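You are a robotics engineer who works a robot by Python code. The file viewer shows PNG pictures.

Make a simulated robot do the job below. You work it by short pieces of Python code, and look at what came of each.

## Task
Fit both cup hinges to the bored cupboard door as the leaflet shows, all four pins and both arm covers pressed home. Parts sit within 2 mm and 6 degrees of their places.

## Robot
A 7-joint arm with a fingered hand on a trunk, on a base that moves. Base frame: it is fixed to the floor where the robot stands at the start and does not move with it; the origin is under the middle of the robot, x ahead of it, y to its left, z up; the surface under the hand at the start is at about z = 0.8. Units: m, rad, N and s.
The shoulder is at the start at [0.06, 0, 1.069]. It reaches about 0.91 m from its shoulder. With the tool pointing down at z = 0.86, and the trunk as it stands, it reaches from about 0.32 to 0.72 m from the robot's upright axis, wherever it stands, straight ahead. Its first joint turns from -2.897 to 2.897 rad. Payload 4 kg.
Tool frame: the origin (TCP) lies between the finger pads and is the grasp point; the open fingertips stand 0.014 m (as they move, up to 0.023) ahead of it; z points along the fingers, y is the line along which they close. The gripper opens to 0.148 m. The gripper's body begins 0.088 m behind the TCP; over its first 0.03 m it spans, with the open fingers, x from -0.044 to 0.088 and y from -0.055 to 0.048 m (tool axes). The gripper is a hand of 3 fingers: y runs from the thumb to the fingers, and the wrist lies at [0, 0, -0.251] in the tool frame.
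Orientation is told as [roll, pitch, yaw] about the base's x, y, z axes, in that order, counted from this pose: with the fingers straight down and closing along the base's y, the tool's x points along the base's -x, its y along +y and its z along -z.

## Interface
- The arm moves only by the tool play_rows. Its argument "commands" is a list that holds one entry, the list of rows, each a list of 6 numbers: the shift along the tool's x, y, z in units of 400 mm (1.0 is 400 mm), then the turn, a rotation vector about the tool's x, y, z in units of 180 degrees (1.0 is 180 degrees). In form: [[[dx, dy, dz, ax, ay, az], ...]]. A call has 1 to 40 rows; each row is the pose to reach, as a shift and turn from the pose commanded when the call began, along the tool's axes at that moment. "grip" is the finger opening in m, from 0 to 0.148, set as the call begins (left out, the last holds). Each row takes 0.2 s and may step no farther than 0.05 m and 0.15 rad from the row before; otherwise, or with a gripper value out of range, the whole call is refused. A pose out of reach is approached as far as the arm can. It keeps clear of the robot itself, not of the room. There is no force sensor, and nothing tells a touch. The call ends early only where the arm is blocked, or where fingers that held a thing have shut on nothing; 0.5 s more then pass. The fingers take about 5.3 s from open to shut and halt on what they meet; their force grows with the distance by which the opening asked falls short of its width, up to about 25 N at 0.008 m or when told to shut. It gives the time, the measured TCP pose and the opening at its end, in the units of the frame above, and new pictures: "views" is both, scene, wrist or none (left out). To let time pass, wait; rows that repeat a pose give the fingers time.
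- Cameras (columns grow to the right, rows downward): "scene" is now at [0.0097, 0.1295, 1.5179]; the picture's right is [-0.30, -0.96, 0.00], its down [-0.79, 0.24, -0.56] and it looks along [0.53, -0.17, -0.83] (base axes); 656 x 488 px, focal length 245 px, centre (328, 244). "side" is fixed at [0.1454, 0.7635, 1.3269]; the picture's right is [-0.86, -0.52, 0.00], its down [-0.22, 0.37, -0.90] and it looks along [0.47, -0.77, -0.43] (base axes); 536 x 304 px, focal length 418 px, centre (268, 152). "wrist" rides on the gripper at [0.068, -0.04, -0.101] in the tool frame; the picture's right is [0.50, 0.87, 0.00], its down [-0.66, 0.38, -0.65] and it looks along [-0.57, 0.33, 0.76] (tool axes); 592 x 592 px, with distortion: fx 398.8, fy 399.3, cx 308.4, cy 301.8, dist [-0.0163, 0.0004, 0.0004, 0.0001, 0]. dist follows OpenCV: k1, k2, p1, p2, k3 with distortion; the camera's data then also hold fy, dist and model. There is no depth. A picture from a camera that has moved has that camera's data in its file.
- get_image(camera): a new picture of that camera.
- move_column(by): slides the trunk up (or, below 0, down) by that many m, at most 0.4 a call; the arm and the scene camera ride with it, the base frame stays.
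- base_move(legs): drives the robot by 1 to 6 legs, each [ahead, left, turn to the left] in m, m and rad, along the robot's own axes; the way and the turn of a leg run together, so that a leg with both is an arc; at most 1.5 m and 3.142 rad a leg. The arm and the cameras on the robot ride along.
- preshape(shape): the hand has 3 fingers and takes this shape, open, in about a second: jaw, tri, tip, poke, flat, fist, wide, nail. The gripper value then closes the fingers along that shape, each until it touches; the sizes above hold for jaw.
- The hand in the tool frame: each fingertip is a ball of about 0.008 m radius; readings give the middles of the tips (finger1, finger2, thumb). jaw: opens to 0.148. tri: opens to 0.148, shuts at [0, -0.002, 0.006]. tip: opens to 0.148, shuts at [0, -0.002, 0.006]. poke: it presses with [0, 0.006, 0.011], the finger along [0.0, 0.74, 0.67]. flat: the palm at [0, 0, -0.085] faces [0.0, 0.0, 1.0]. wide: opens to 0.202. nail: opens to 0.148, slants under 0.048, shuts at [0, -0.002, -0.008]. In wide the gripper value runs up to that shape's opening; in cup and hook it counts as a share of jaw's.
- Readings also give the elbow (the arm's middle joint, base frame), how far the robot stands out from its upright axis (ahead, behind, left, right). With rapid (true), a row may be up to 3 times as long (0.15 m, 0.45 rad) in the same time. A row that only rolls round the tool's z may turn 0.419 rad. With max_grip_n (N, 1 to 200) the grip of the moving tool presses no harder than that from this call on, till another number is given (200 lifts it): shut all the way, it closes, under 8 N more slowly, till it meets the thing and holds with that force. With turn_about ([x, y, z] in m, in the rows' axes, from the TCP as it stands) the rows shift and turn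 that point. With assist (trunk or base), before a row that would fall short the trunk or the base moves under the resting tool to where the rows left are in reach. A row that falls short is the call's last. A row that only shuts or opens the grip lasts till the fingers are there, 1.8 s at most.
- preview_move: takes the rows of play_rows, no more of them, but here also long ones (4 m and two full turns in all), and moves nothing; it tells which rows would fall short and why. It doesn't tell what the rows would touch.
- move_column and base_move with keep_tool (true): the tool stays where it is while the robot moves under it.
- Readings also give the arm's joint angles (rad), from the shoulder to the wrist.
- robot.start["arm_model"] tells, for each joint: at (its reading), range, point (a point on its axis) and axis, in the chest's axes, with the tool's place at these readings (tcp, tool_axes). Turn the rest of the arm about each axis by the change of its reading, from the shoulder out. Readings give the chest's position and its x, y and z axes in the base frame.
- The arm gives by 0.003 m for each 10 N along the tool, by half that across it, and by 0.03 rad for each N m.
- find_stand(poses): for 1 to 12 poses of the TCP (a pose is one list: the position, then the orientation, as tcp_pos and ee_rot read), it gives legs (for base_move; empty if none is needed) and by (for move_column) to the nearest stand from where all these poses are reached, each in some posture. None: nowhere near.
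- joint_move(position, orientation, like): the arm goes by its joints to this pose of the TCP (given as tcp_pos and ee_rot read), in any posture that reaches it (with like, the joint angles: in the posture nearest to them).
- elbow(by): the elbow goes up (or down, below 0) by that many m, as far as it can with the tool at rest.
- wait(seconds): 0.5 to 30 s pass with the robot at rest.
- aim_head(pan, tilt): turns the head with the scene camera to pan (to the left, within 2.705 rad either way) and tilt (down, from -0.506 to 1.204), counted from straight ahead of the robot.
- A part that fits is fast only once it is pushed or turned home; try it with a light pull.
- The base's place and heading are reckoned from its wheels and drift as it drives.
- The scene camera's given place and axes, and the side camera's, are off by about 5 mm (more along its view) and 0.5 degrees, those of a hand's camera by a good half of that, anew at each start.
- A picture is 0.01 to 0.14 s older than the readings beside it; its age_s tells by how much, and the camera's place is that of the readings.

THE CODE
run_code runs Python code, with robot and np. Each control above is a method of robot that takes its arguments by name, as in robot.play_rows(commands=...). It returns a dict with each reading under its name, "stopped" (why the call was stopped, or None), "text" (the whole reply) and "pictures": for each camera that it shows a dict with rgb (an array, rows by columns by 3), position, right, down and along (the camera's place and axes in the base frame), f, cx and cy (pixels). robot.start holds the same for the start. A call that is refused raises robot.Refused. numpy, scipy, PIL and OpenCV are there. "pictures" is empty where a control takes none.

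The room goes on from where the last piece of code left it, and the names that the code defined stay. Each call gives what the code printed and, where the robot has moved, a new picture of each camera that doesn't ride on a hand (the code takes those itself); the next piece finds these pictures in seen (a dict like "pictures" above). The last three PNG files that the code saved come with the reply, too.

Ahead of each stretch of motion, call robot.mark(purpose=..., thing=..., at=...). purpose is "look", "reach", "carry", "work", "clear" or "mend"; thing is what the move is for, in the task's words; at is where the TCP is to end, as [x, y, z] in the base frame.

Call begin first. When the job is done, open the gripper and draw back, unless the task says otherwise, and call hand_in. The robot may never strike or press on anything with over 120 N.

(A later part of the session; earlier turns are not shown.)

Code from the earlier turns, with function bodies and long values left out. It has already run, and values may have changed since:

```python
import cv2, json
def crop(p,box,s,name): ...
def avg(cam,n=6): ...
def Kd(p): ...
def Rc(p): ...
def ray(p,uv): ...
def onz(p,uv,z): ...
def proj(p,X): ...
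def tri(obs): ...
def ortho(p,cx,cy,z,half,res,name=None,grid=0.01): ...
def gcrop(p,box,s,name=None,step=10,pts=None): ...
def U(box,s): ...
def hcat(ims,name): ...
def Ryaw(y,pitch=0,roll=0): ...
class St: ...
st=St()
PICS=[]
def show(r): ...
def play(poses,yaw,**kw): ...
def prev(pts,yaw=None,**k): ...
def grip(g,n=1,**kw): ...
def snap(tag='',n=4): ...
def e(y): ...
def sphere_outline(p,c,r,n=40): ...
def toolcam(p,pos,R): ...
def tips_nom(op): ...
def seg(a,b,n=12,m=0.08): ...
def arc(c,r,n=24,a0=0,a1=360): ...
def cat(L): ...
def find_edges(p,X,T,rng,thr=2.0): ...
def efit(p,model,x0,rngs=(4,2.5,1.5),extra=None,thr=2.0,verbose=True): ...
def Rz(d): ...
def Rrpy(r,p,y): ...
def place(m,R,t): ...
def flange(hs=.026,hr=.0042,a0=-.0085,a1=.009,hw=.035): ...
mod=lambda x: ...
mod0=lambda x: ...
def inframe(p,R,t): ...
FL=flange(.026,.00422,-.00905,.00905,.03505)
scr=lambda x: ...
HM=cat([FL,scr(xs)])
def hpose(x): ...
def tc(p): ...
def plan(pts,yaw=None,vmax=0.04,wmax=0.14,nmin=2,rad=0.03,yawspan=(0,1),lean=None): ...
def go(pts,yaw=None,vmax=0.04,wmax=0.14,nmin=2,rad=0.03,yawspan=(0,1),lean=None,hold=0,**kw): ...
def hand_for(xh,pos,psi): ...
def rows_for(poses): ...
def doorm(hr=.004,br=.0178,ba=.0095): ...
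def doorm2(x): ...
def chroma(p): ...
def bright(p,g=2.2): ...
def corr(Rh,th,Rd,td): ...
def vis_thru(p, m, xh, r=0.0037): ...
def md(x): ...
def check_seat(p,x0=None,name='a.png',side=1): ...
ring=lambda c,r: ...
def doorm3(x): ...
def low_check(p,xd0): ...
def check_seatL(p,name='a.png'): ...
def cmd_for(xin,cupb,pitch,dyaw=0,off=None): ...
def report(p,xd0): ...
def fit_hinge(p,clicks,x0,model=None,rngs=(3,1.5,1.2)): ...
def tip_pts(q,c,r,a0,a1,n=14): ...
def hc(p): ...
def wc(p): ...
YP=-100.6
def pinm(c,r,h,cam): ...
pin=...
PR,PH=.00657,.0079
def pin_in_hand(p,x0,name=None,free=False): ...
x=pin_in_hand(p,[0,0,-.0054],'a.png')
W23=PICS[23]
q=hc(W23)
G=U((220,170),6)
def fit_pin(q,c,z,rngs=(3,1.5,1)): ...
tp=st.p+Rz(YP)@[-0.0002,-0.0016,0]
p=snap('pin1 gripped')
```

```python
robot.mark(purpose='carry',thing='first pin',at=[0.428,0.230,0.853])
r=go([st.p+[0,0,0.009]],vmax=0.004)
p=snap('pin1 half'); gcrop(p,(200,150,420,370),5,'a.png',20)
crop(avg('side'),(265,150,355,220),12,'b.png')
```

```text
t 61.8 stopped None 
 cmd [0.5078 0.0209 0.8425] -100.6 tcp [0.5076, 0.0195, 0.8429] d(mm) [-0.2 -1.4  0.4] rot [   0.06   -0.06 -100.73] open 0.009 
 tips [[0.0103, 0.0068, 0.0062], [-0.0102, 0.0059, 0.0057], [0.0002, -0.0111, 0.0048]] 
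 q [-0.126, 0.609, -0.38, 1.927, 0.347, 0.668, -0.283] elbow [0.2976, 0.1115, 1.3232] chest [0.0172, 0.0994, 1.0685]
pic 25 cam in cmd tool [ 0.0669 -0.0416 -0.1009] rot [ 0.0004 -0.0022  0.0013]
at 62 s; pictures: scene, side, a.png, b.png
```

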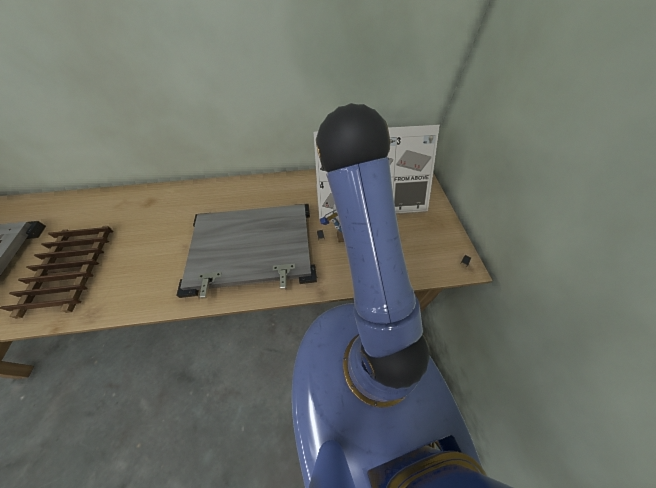

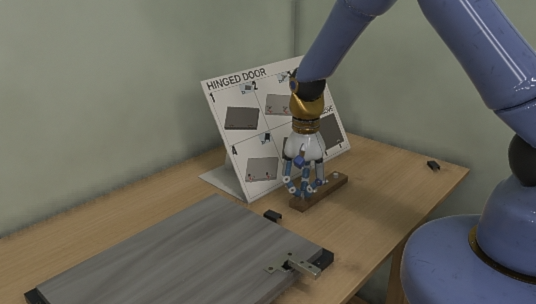

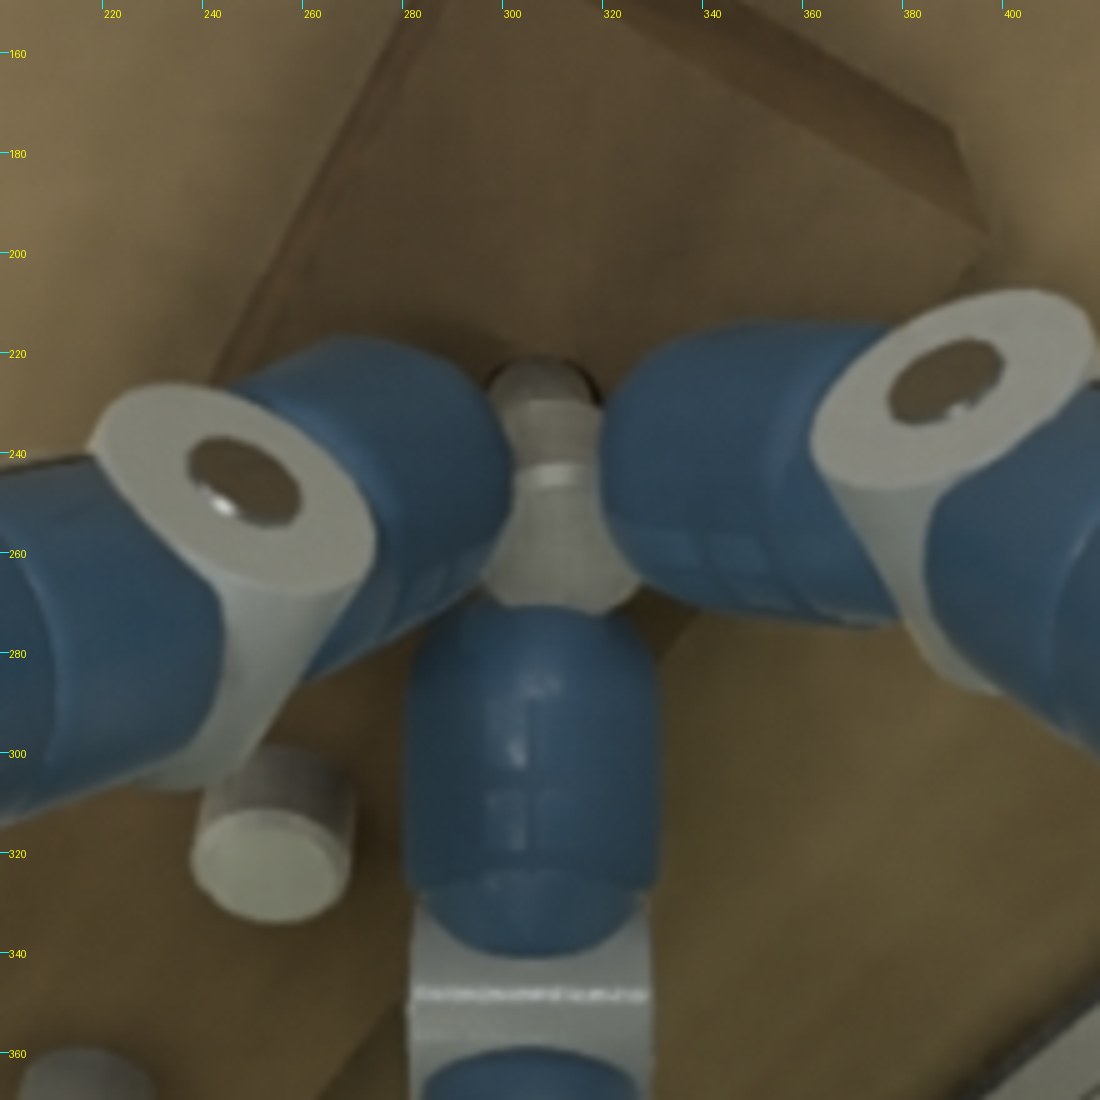

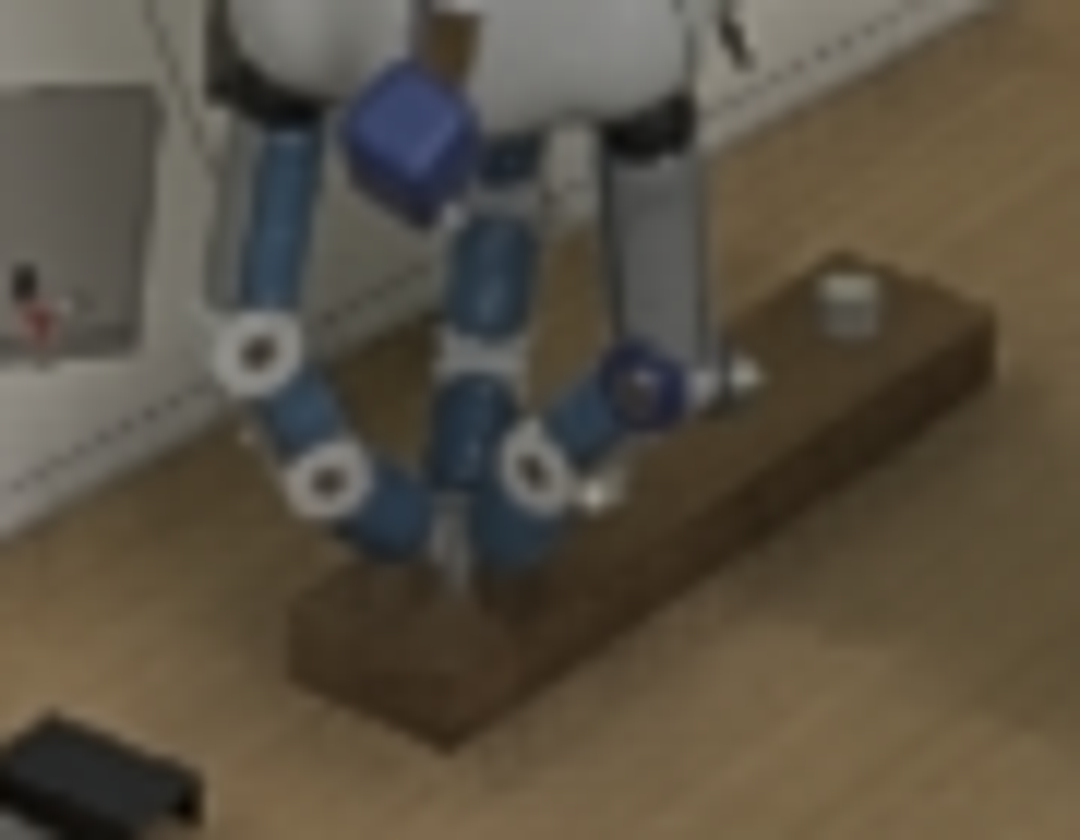

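```python
HR=np.array([0.4344,0.2538,0.837]); 
hole=lambda H,s,ps=-191.0: H+s*0.026*e(ps+90)
h=hole(HR,1)
r=go([st.p+[0,0,0.05],h+[0.008,-0.025,0.056],h+[0,0,0.046]],vmax=0.025,rad=0.025)
p=snap('pin1 hover'); gcrop(p,(100,0,520,420),3,'a.png',20,proj(wc(p),place(HM,Rz(-191),HR)[0]))
crop(avg('side'),(250,200,340,290),12,'b.png')
```

```text
t 65.0 stopped None 
 cmd [0.4294 0.2283 0.883 ] -100.6 tcp [0.4286, 0.2266, 0.8818] d(mm) [-0.8 -1.7 -1.2] rot [   0.06   -0.17 -100.73] open 0.0089 
 tips [[0.0112, 0.0059, 0.0056], [-0.0102, 0.0059, 0.0057], [-0.0002, -0.0109, 0.0059]] 
 q [-0.702, 0.384, -0.396, 2.149, 0.236, 0.651, 0.328] elbow [0.2091, 0.19, 1.367] chest [0.0171, 0.0994, 1.0686]
pic 26 cam in cmd tool [ 0.0678 -0.0414 -0.1   ] rot [-0.001  -0.0034  0.001 ]
at 65 s; pictures: scene, side, a.png, b.png
```

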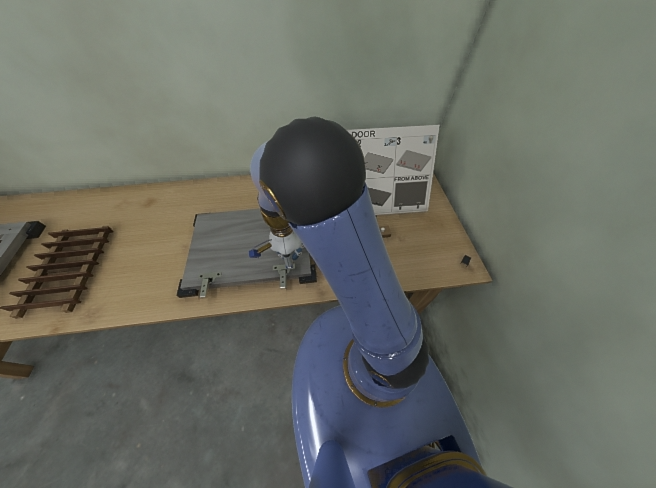

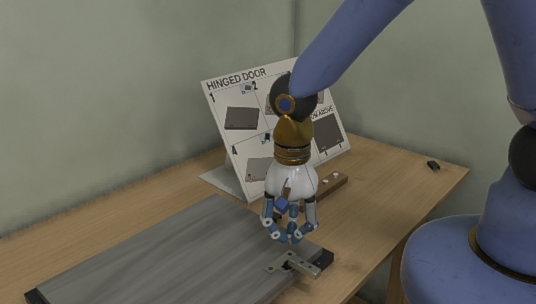

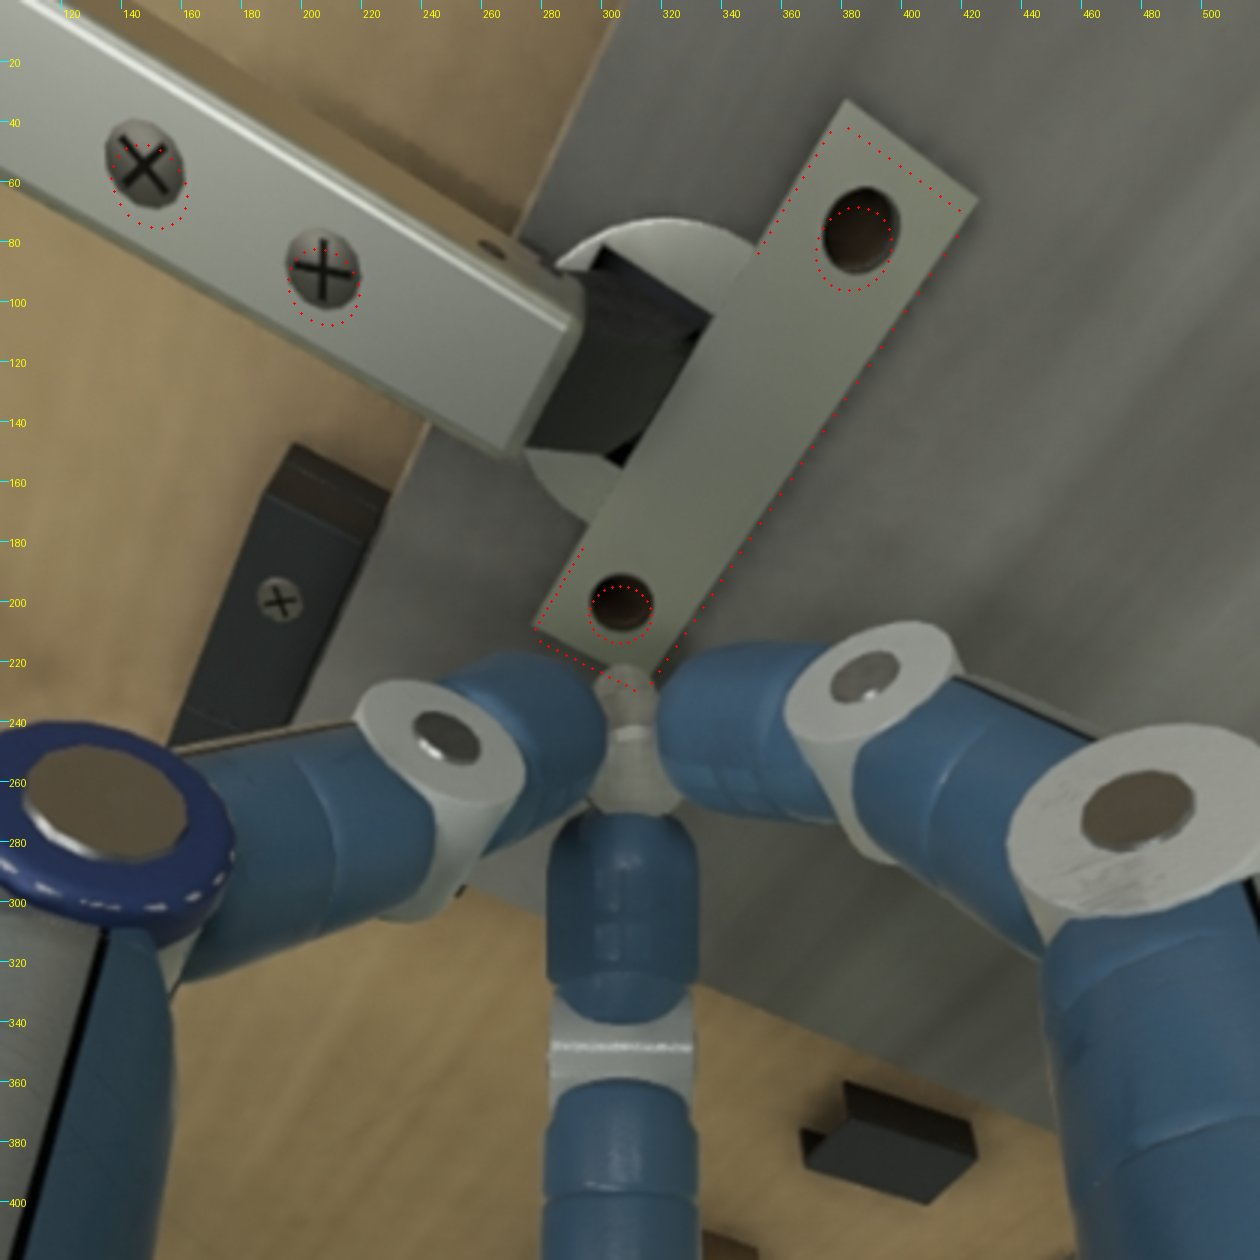

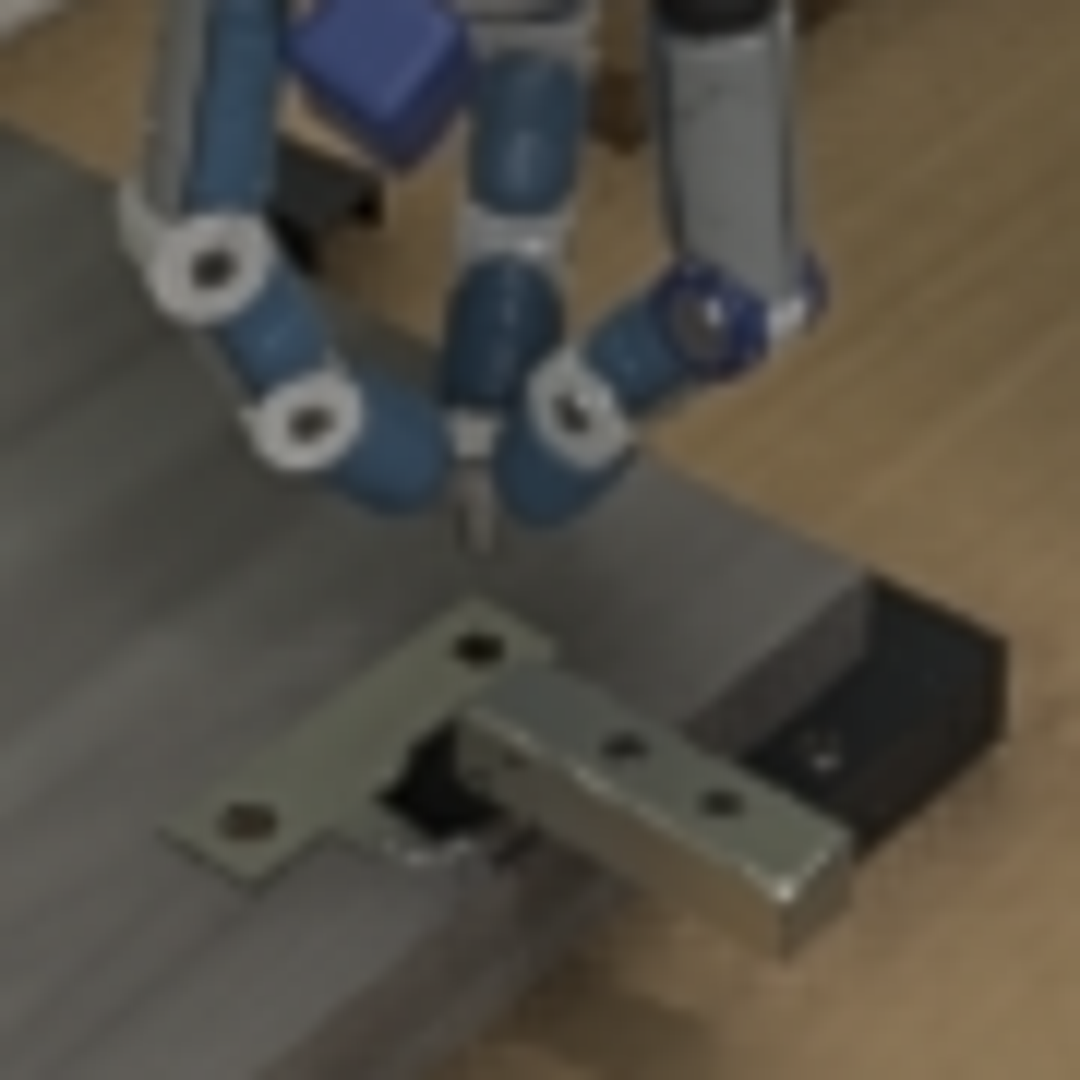

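```python
W24,W25,W26=PICS[24:27]
def rowfit(p,ks,x0):
    # pins k (relative to the held one) -> held pin's hole place in level hand axes
    q=hc(p); mod=lambda x:cat([pinm(np.array(x[:3])+k*0.045*e(x[3]),PR,PH,q['position']) for k in ks])
    x,_=efit(q,mod,x0,(4,2,1.2)); return x
x24=rowfit(W24,[1,2,3],[0,0,-.009,0]); print(x24*[1000,1000,1000,1])
x25=rowfit(W25,[1,2,3],[0,0,-.0175,0]); print(x25*[1000,1000,1000,1])
q=hc(W26)
def pin_outline(q,top,L=0.022):
    return np.vstack([pinm(top,PR,PH,q['position'])[0],arc(np.array(top)-[0,0,L],.0038,16)[0]])
ims=[gcrop(bright(p,1.6),(283,208,335,280),10,None,10,proj(q,pin_outline(q,x24[:3]))) for p in (W24,W25,W26)]
hcat(ims,'a.png')
F=U((100,0),3)
xh=fit_hinge(wc(W26),[F(861,230),F(622,602),F(323,269),F(145,164)],[*HR,-191,0,0]); print(xh)
Rh,th=hpose(xh); hw=Rh@[0,.026,0]+th; print(hw,Rz(YP).T@(hw-st.p)*1000)
hf=inframe(bright(wc(W26),3),*hpose(xh))
hcat([ortho(hf,0,.026,-0.0015,0.007,0.00003,grid=.002),ortho(hf,0,-.026,-0.0015,0.007,0.00003,grid=.002)],'b.png')
```

```text
fit n 131 / 132 med|r| 0.109 extra []
[  0.6044   0.8823 -10.0951  -0.1076]
  fit n 126 / 132 med|r| 0.11 extra []
[  0.6844   0.7883 -18.4426  -0.1253]
  hinge inliers 159 / 166
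[   0.4339    0.256     0.838  -191.2991   -0.2747   -1.001 ]
[0.4288 0.2305 0.8379] [ -2.0194  -1.0569 -45.1175]
at 65 s; pictures: a.png, b.png
```

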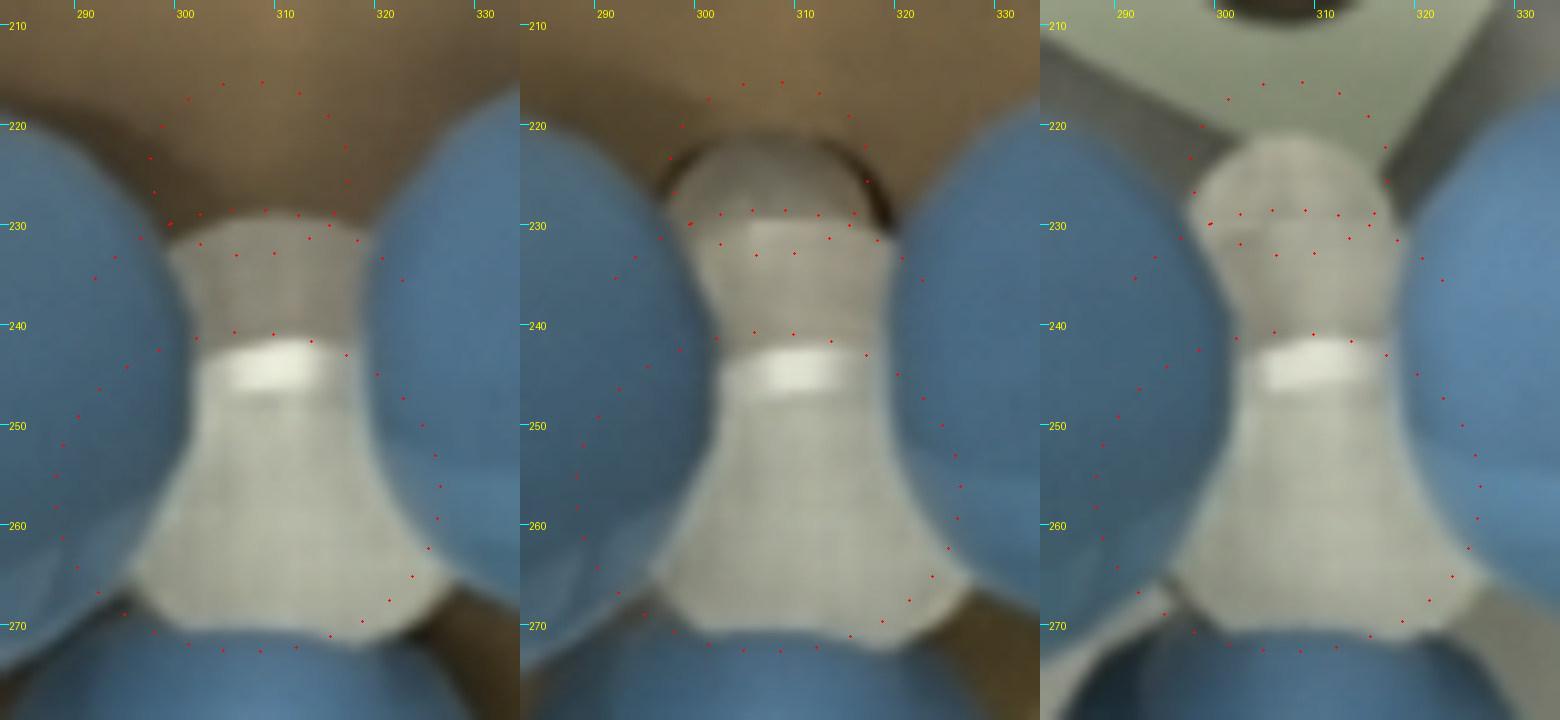

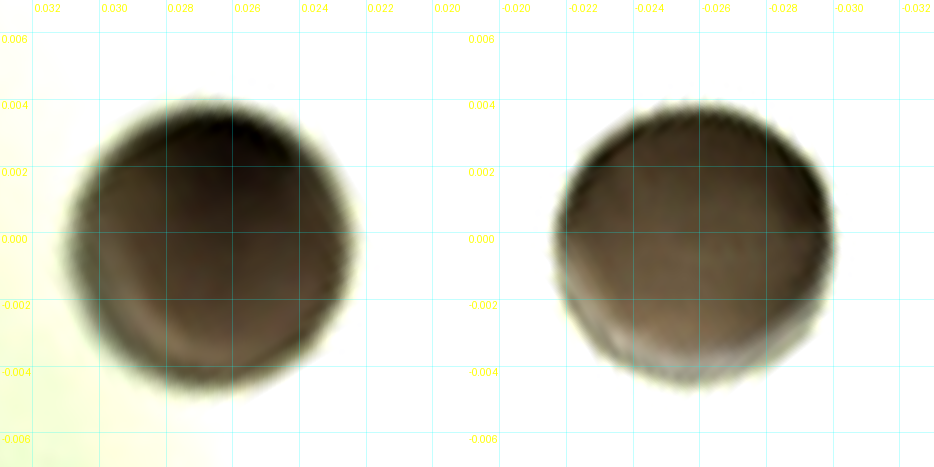

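```python
def lc(p):   # calibrated camera about the TCP, level axes at yaw YP
    q=wc(p); return inframe(q,Rz(YP),p['cp'])
def rowfit2(q,ks,x0,free=True):
    def mod(x):
        R=Rz(x[3])@Rrpy(0,x[4] if free else 0,0); c=R.T@(q['position']-x[:3])
        return place(cat([pinm(np.array([k*0.045,0,0]),x[5],x[6],c) for k in ks]),R,x[:3])
    x,_=efit(q,mod,[*x0,0,PR,PH],(4,2,1.2,1.2),extra=lambda x:[x[4]*1e-3],verbose=False); return x*[1000,1000,1000,1,1,1000,1000]
for i,x0,ks in ((22,[.004,.003,-.0296,0],[0,1,2,3]),(23,[0,-.0015,-.0085,0],[0,1,2,3]),(24,[.0006,.0009,-.01,0],[1,2,3]),(25,[.0006,.0009,-.0184,0],[1,2,3])):
    print(i,'free',rowfit2(lc(PICS[i]),ks,x0),'\n   fixed',rowfit2(lc(PICS[i]),ks,x0,False))
q=lc(W26)
x0=[*(Rz(YP).T@(xh[:3]-W26['cp'])),xh[3]-YP]
x4,_=efit(q,lambda x:place(FL,Rz(x[3]),x[:3]),x0,(2,1.2,1.2)); print(x4,(x4[:3]+0.026*e(x4[3]+90))*1000)
x6,_=efit(q,lambda x:place(FL,*hpose(x)),[*x0,0,0],(2,1.2,1.2)); print(x6,(x6[:3]+hpose(x6)[0]@[0,.026,0])*1000)
```

```text
22 free [  3.5575   2.6674 -28.7147  -0.0574   0.2986   6.5545   7.8413] 
   fixed [  4.0773   2.9435 -29.6383  -0.1363  -0.       6.5797   7.9089]
23 free [-0.3986 -1.7595 -7.5224 -0.0414  0.2453  6.5614  7.9656] 
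   fixed [ 0.0532 -1.5351 -8.2339 -0.1105  0.      6.5849  8.018 ]
24 free [ 0.1875  0.6906 -9.408  -0.173  -0.0201  6.6227  7.9737] 
   fixed [ 0.1218  0.6626 -9.3295 -0.1675 -0.      6.6188  7.9689]
25 free [  0.272    0.5575 -17.7212  -0.1301   0.0643   6.5997   7.993 ] 
   fixed [  0.4717   0.6486 -17.987   -0.1524   0.       6.6067   8.0063]
  fit n 123 / 126 med|r| 0.007 extra []
[ -0.028   -0.0007  -0.0452 -90.7572] [ -1.9902  -1.0351 -45.1977]
  fit n 123 / 126 med|r| 0.009 extra []
[ -0.028   -0.0008  -0.0449 -90.6132  -0.5986  -0.2456] [ -2.0228  -1.0575 -45.124 ]
at 65 s; pictures: none, as the robot has not moved
```

```python
def hole_meas(p,Hw,s,ps=-191,name='a.png',mask=None):
    q=lc(p); x0=[*(Rz(YP).T@(np.array(Hw)-p['cp'])),ps-YP]
    k=np.ones(len(FL[0]),bool)
    uv=proj(q,place(FL,Rz(x0[3]),x0[:3])[0])
    a=p['rgb'].astype(float); blue=cv2.dilate(((a[...,2]-a[...,0])>8).astype(np.uint8),np.ones((9,9),np.uint8))>0
    blue[217:275,292:323]=True
    ui=np.clip(uv.round().astype(int),0,591); k&=~blue[ui[:,1],ui[:,0]]
    if mask is not None: k&=mask(FL[0])
    m=(FL[0][k],FL[1][k])
    x,_=efit(q,lambda x:place(m,Rz(x[3]),x[:3]),x0,(7,4,2,1.2))
    h=x[:3]+s*0.026*e(x[3]+90); print('hole in hand (mm)',h*1000,'hinge yaw',x[3]+YP)
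    if name: gcrop(p,(200,40,480,360),4,name,20,proj(q,place(m,Rz(x[3]),x[:3])[0]))
    return h,p['cp']+Rz(YP)@x[:3],x[3]+YP
PA=np.array([0.0003,0.00045,0])
h,HRw,psR=hole_meas(W26,xh[:3],1,name=None)
tp=st.p+Rz(YP)@(h-PA)+[0,0,0.0345]
r=go([tp+[0,0,0.004],tp],vmax=0.004,rad=0.002)
p=snap('pin1 low'); h,HRw,psR=hole_meas(p,HRw,1,psR)
crop(avg('side'),(250,200,340,290),12,'b.png')
```

```text
fit n 116 / 116 med|r| 0.006 extra []
hole in hand (mm) [ -1.989   -1.0356 -45.1949] hinge yaw -191.35744303871712
t 66.6 stopped None 
 cmd [0.4284 0.2308 0.8723] -100.6 tcp [0.4276, 0.2291, 0.8708] d(mm) [-0.8 -1.7 -1.5] rot [   0.06   -0.17 -100.73] open 0.0089 
 tips [[0.0112, 0.0059, 0.0056], [-0.0102, 0.0059, 0.0057], [-0.0002, -0.0109, 0.0059]] 
 q [-0.695, 0.408, -0.382, 2.155, 0.251, 0.621, 0.319] elbow [0.2132, 0.1936, 1.3647] chest [0.0172, 0.0995, 1.0686]
pic 27 cam in cmd tool [ 0.0675 -0.0413 -0.0984] rot [-0.0003 -0.0027  0.0013]
  fit n 86 / 86 med|r| 0.016 extra []
hole in hand (mm) [ -0.1493   0.0279 -34.5659] hinge yaw -191.4411732250602
at 67 s; pictures: scene, side, a.png, b.png
```

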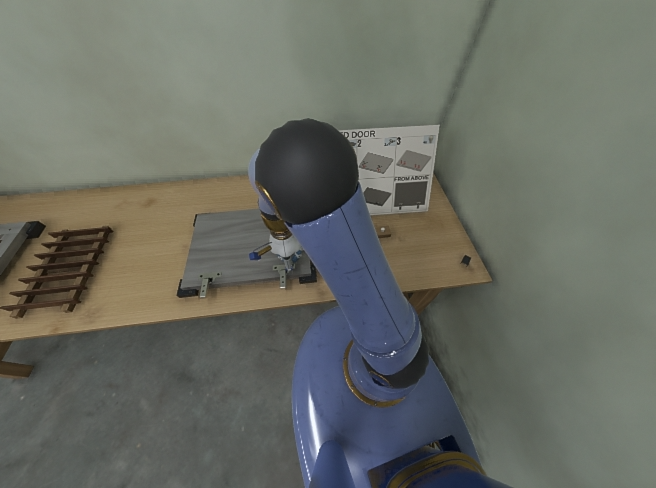

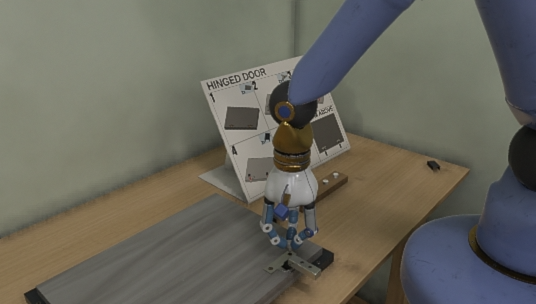

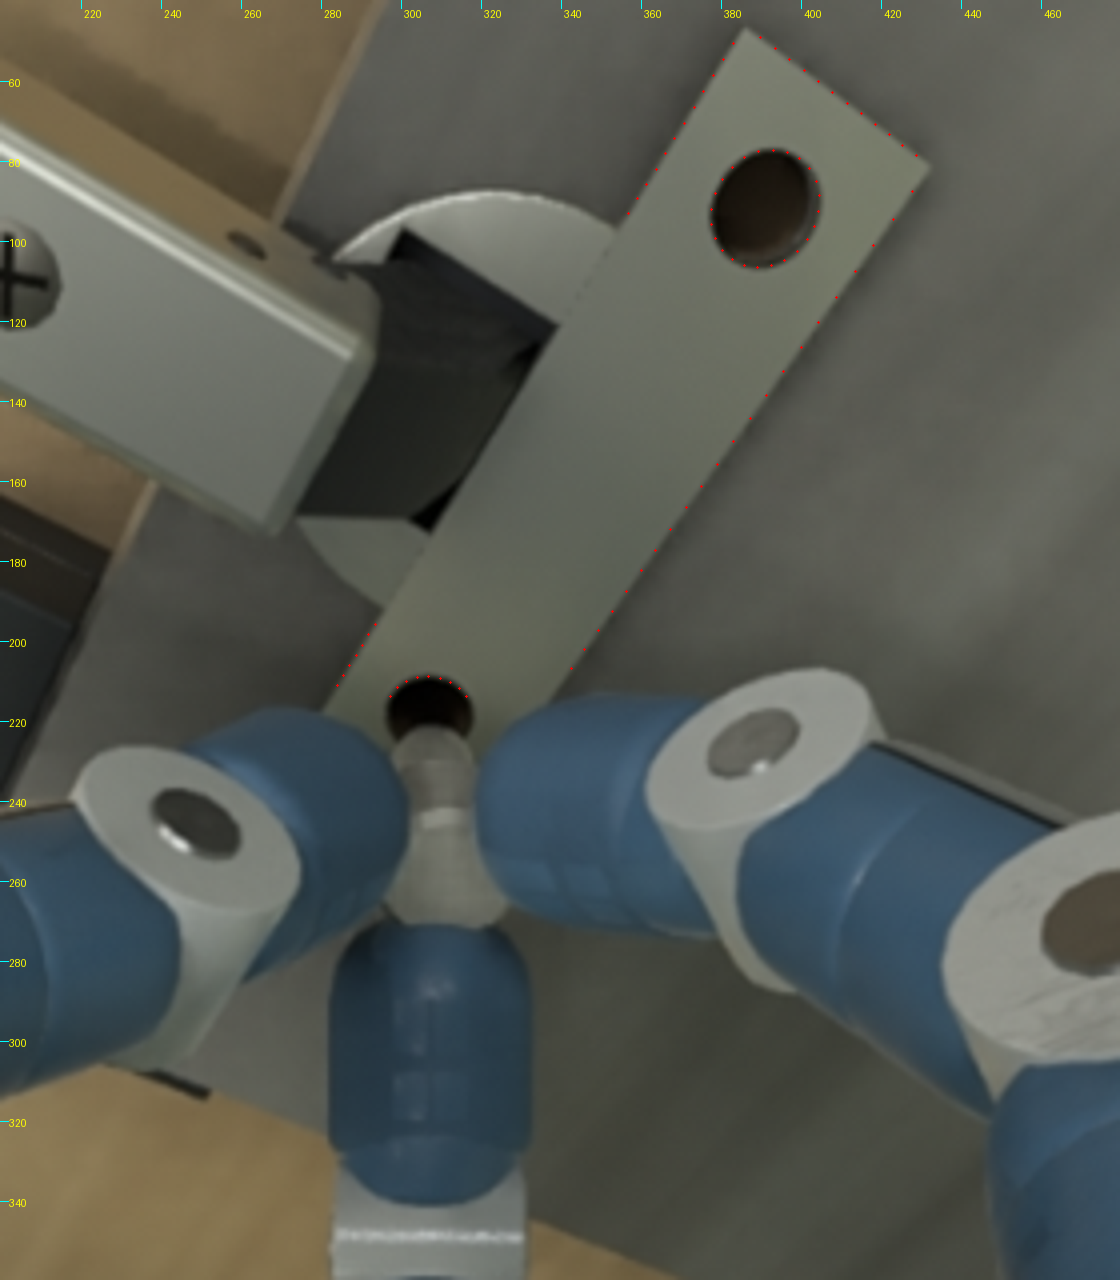

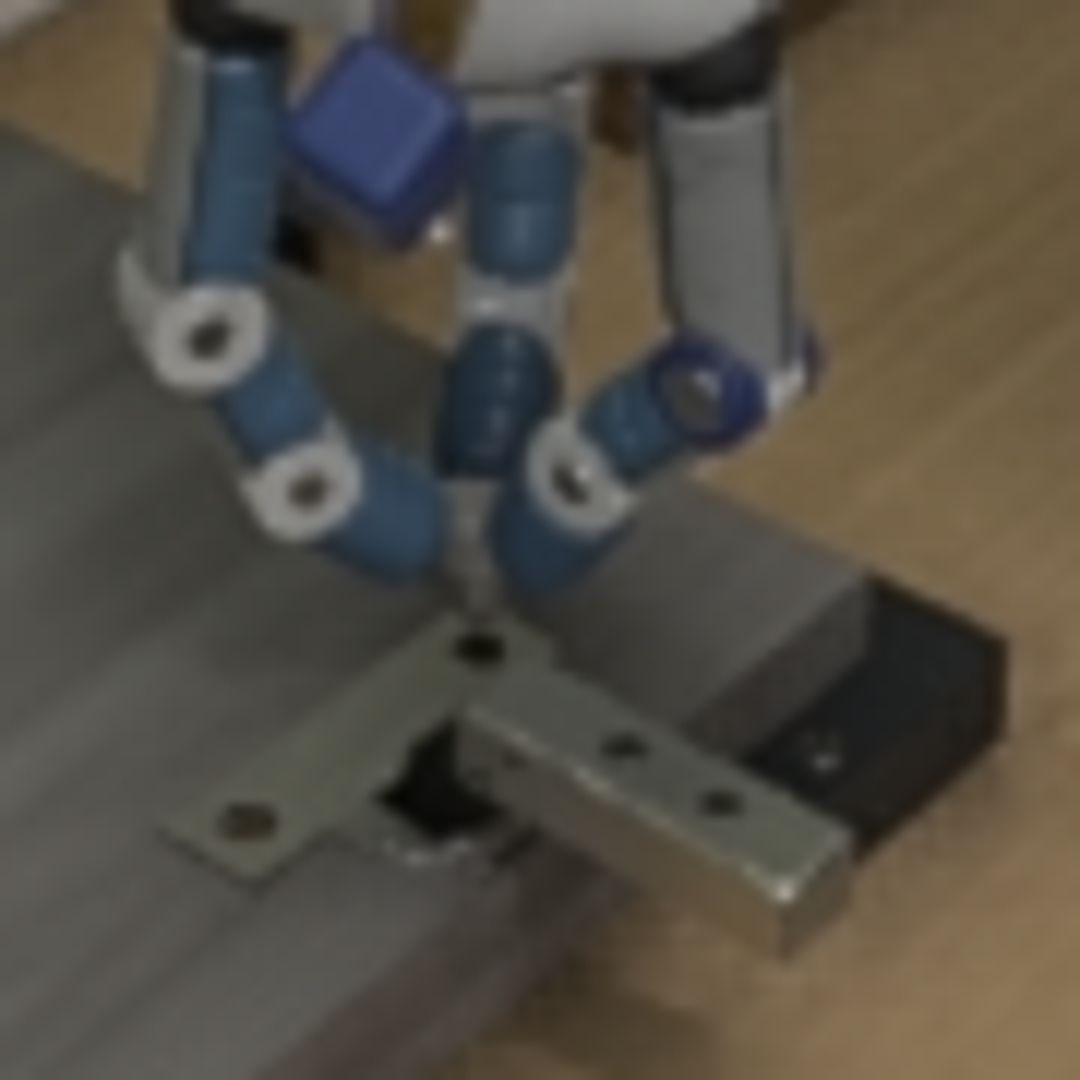

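```python
tp=st.p+Rz(YP)@(h+[0,0.0002,0]-PA)+[0,0,0.0235]
r=go([tp+[0,0,0.009],tp],vmax=0.0025,rad=0.001)
p=snap('pin1 started'); h,HRw,psR=hole_meas(p,HRw,1,psR)
hcat([gcrop(bright(p_,1.6),(283,200,335,280),10,None,10) for p_ in (PICS[25],PICS[27],p)],'b.png')
```

```text
t 68.5 stopped None 
 cmd [0.4283 0.2313 0.8612] -100.6 tcp [0.4281, 0.2301, 0.861] d(mm) [-0.2 -1.2 -0.2] rot [   0.11   -0.06 -100.73] open 0.0089 
 tips [[0.0112, 0.0064, 0.0045], [-0.0098, 0.0049, 0.0054], [-0.0002, -0.0109, 0.0059]] 
 q [-0.682, 0.433, -0.368, 2.157, 0.269, 0.595, 0.305] elbow [0.2199, 0.1983, 1.3603] chest [0.0171, 0.0995, 1.0687]
pic 28 cam in cmd tool [ 0.0679 -0.0405 -0.1017] rot [ 0.0002 -0.0035  0.0013]
  fit n 69 / 69 med|r| 0.01 extra []
hole in hand (mm) [  0.652   -0.646  -24.7122] hinge yaw -191.46138721947608
at 68 s; pictures: scene, side, a.png, b.png
```

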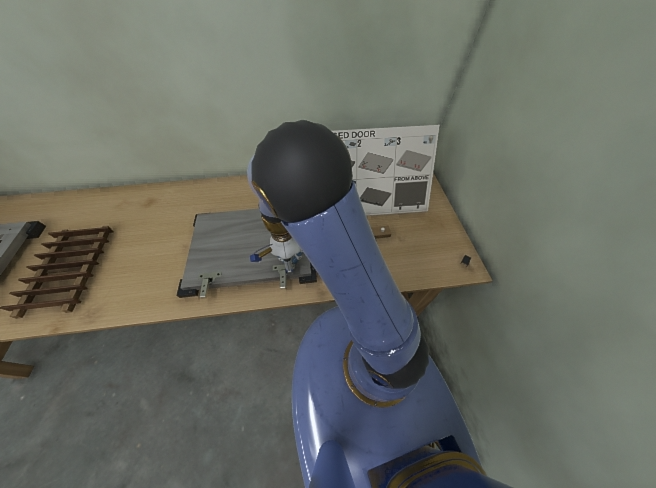

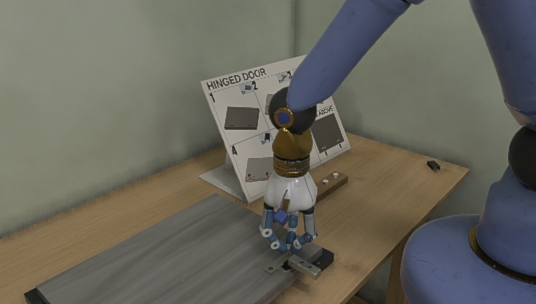

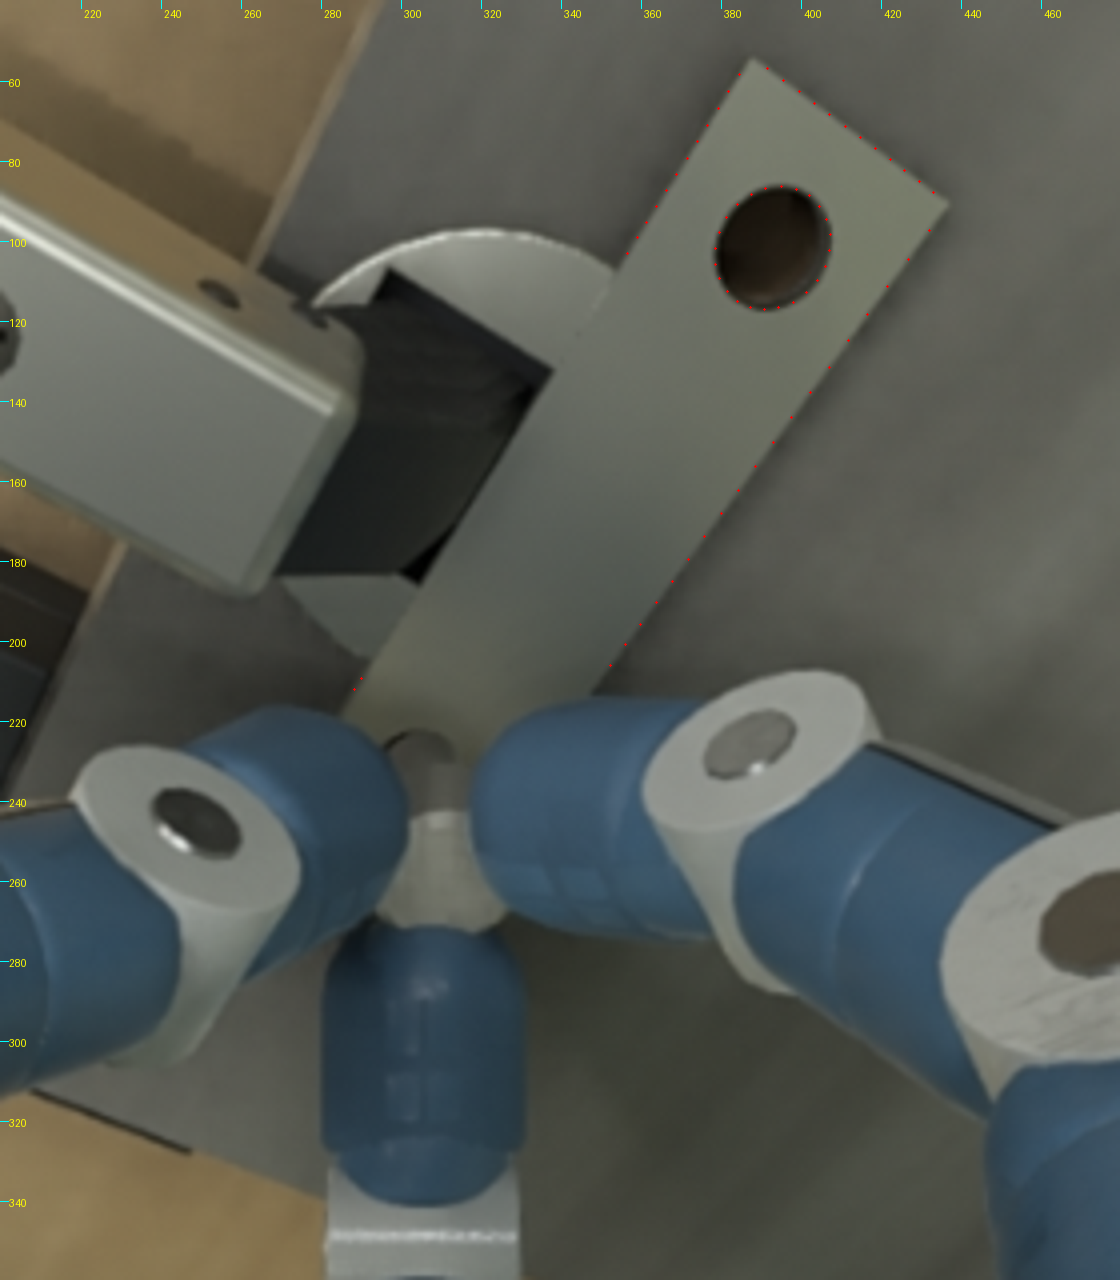

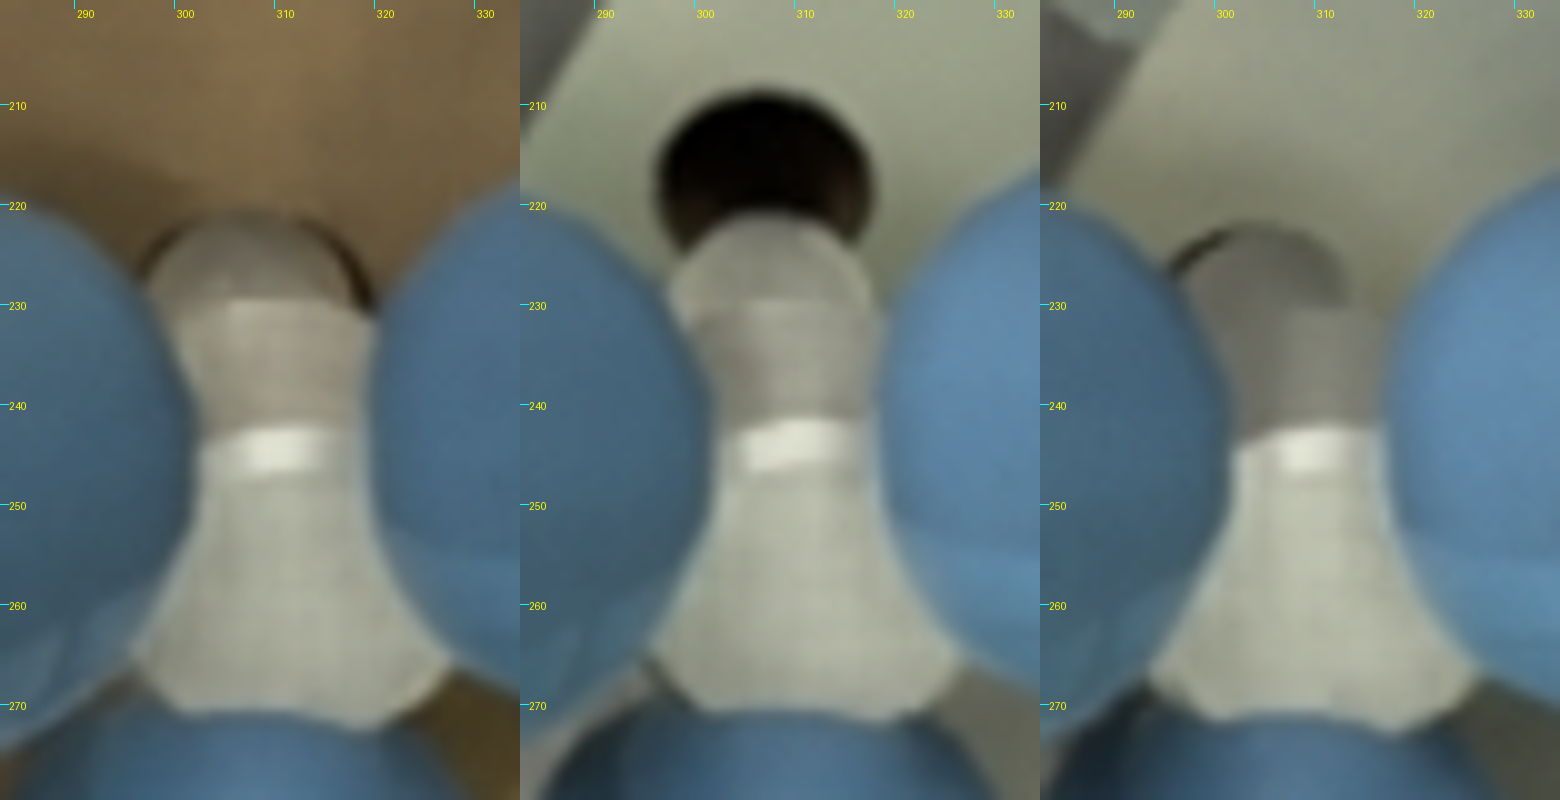

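```python
tp=st.p+Rz(YP)@((h+[0,0.0002,0]-PA)*[1,1,0])+[0,0,-0.0065]
robot.mark(purpose='work',thing='first pin',at=tp.tolist())
r=go([tp+[0,0,0.0055],tp],vmax=0.002,rad=0.001)
p=snap('pin1 pushed'); h,HRw,psR=hole_meas(p,HRw,1,psR)
hcat([gcrop(bright(p_,1.6),(283,200,335,280),10,None,10) for p_ in (PICS[24],PICS[28],p)],'b.png')
crop(avg('side'),(250,200,340,290),12,'c.png')
```

```text
t 70.2 stopped None 
 cmd [0.4273 0.2311 0.8547] -100.6 tcp [0.4277, 0.2287, 0.8557] d(mm) [ 0.4 -2.4  1. ] rot [   0.11   -0.06 -100.73] open 0.0085 
 tips [[0.0112, 0.0064, 0.0045], [-0.0101, 0.0047, 0.0059], [-0.0002, -0.0109, 0.0059]] 
 q [-0.674, 0.442, -0.361, 2.162, 0.276, 0.579, 0.297] elbow [0.2218, 0.1961, 1.3581] chest [0.0168, 0.0994, 1.0687]
pic 29 cam in cmd tool [ 0.0679 -0.042  -0.102 ] rot [-0.0035 -0.0006  0.    ]
  fit n 65 / 65 med|r| 0.012 extra []
hole in hand (mm) [ -0.4095  -0.0727 -19.7023] hinge yaw -191.472393256928
at 70 s; pictures: scene, side, a.png, b.png, c.png
```

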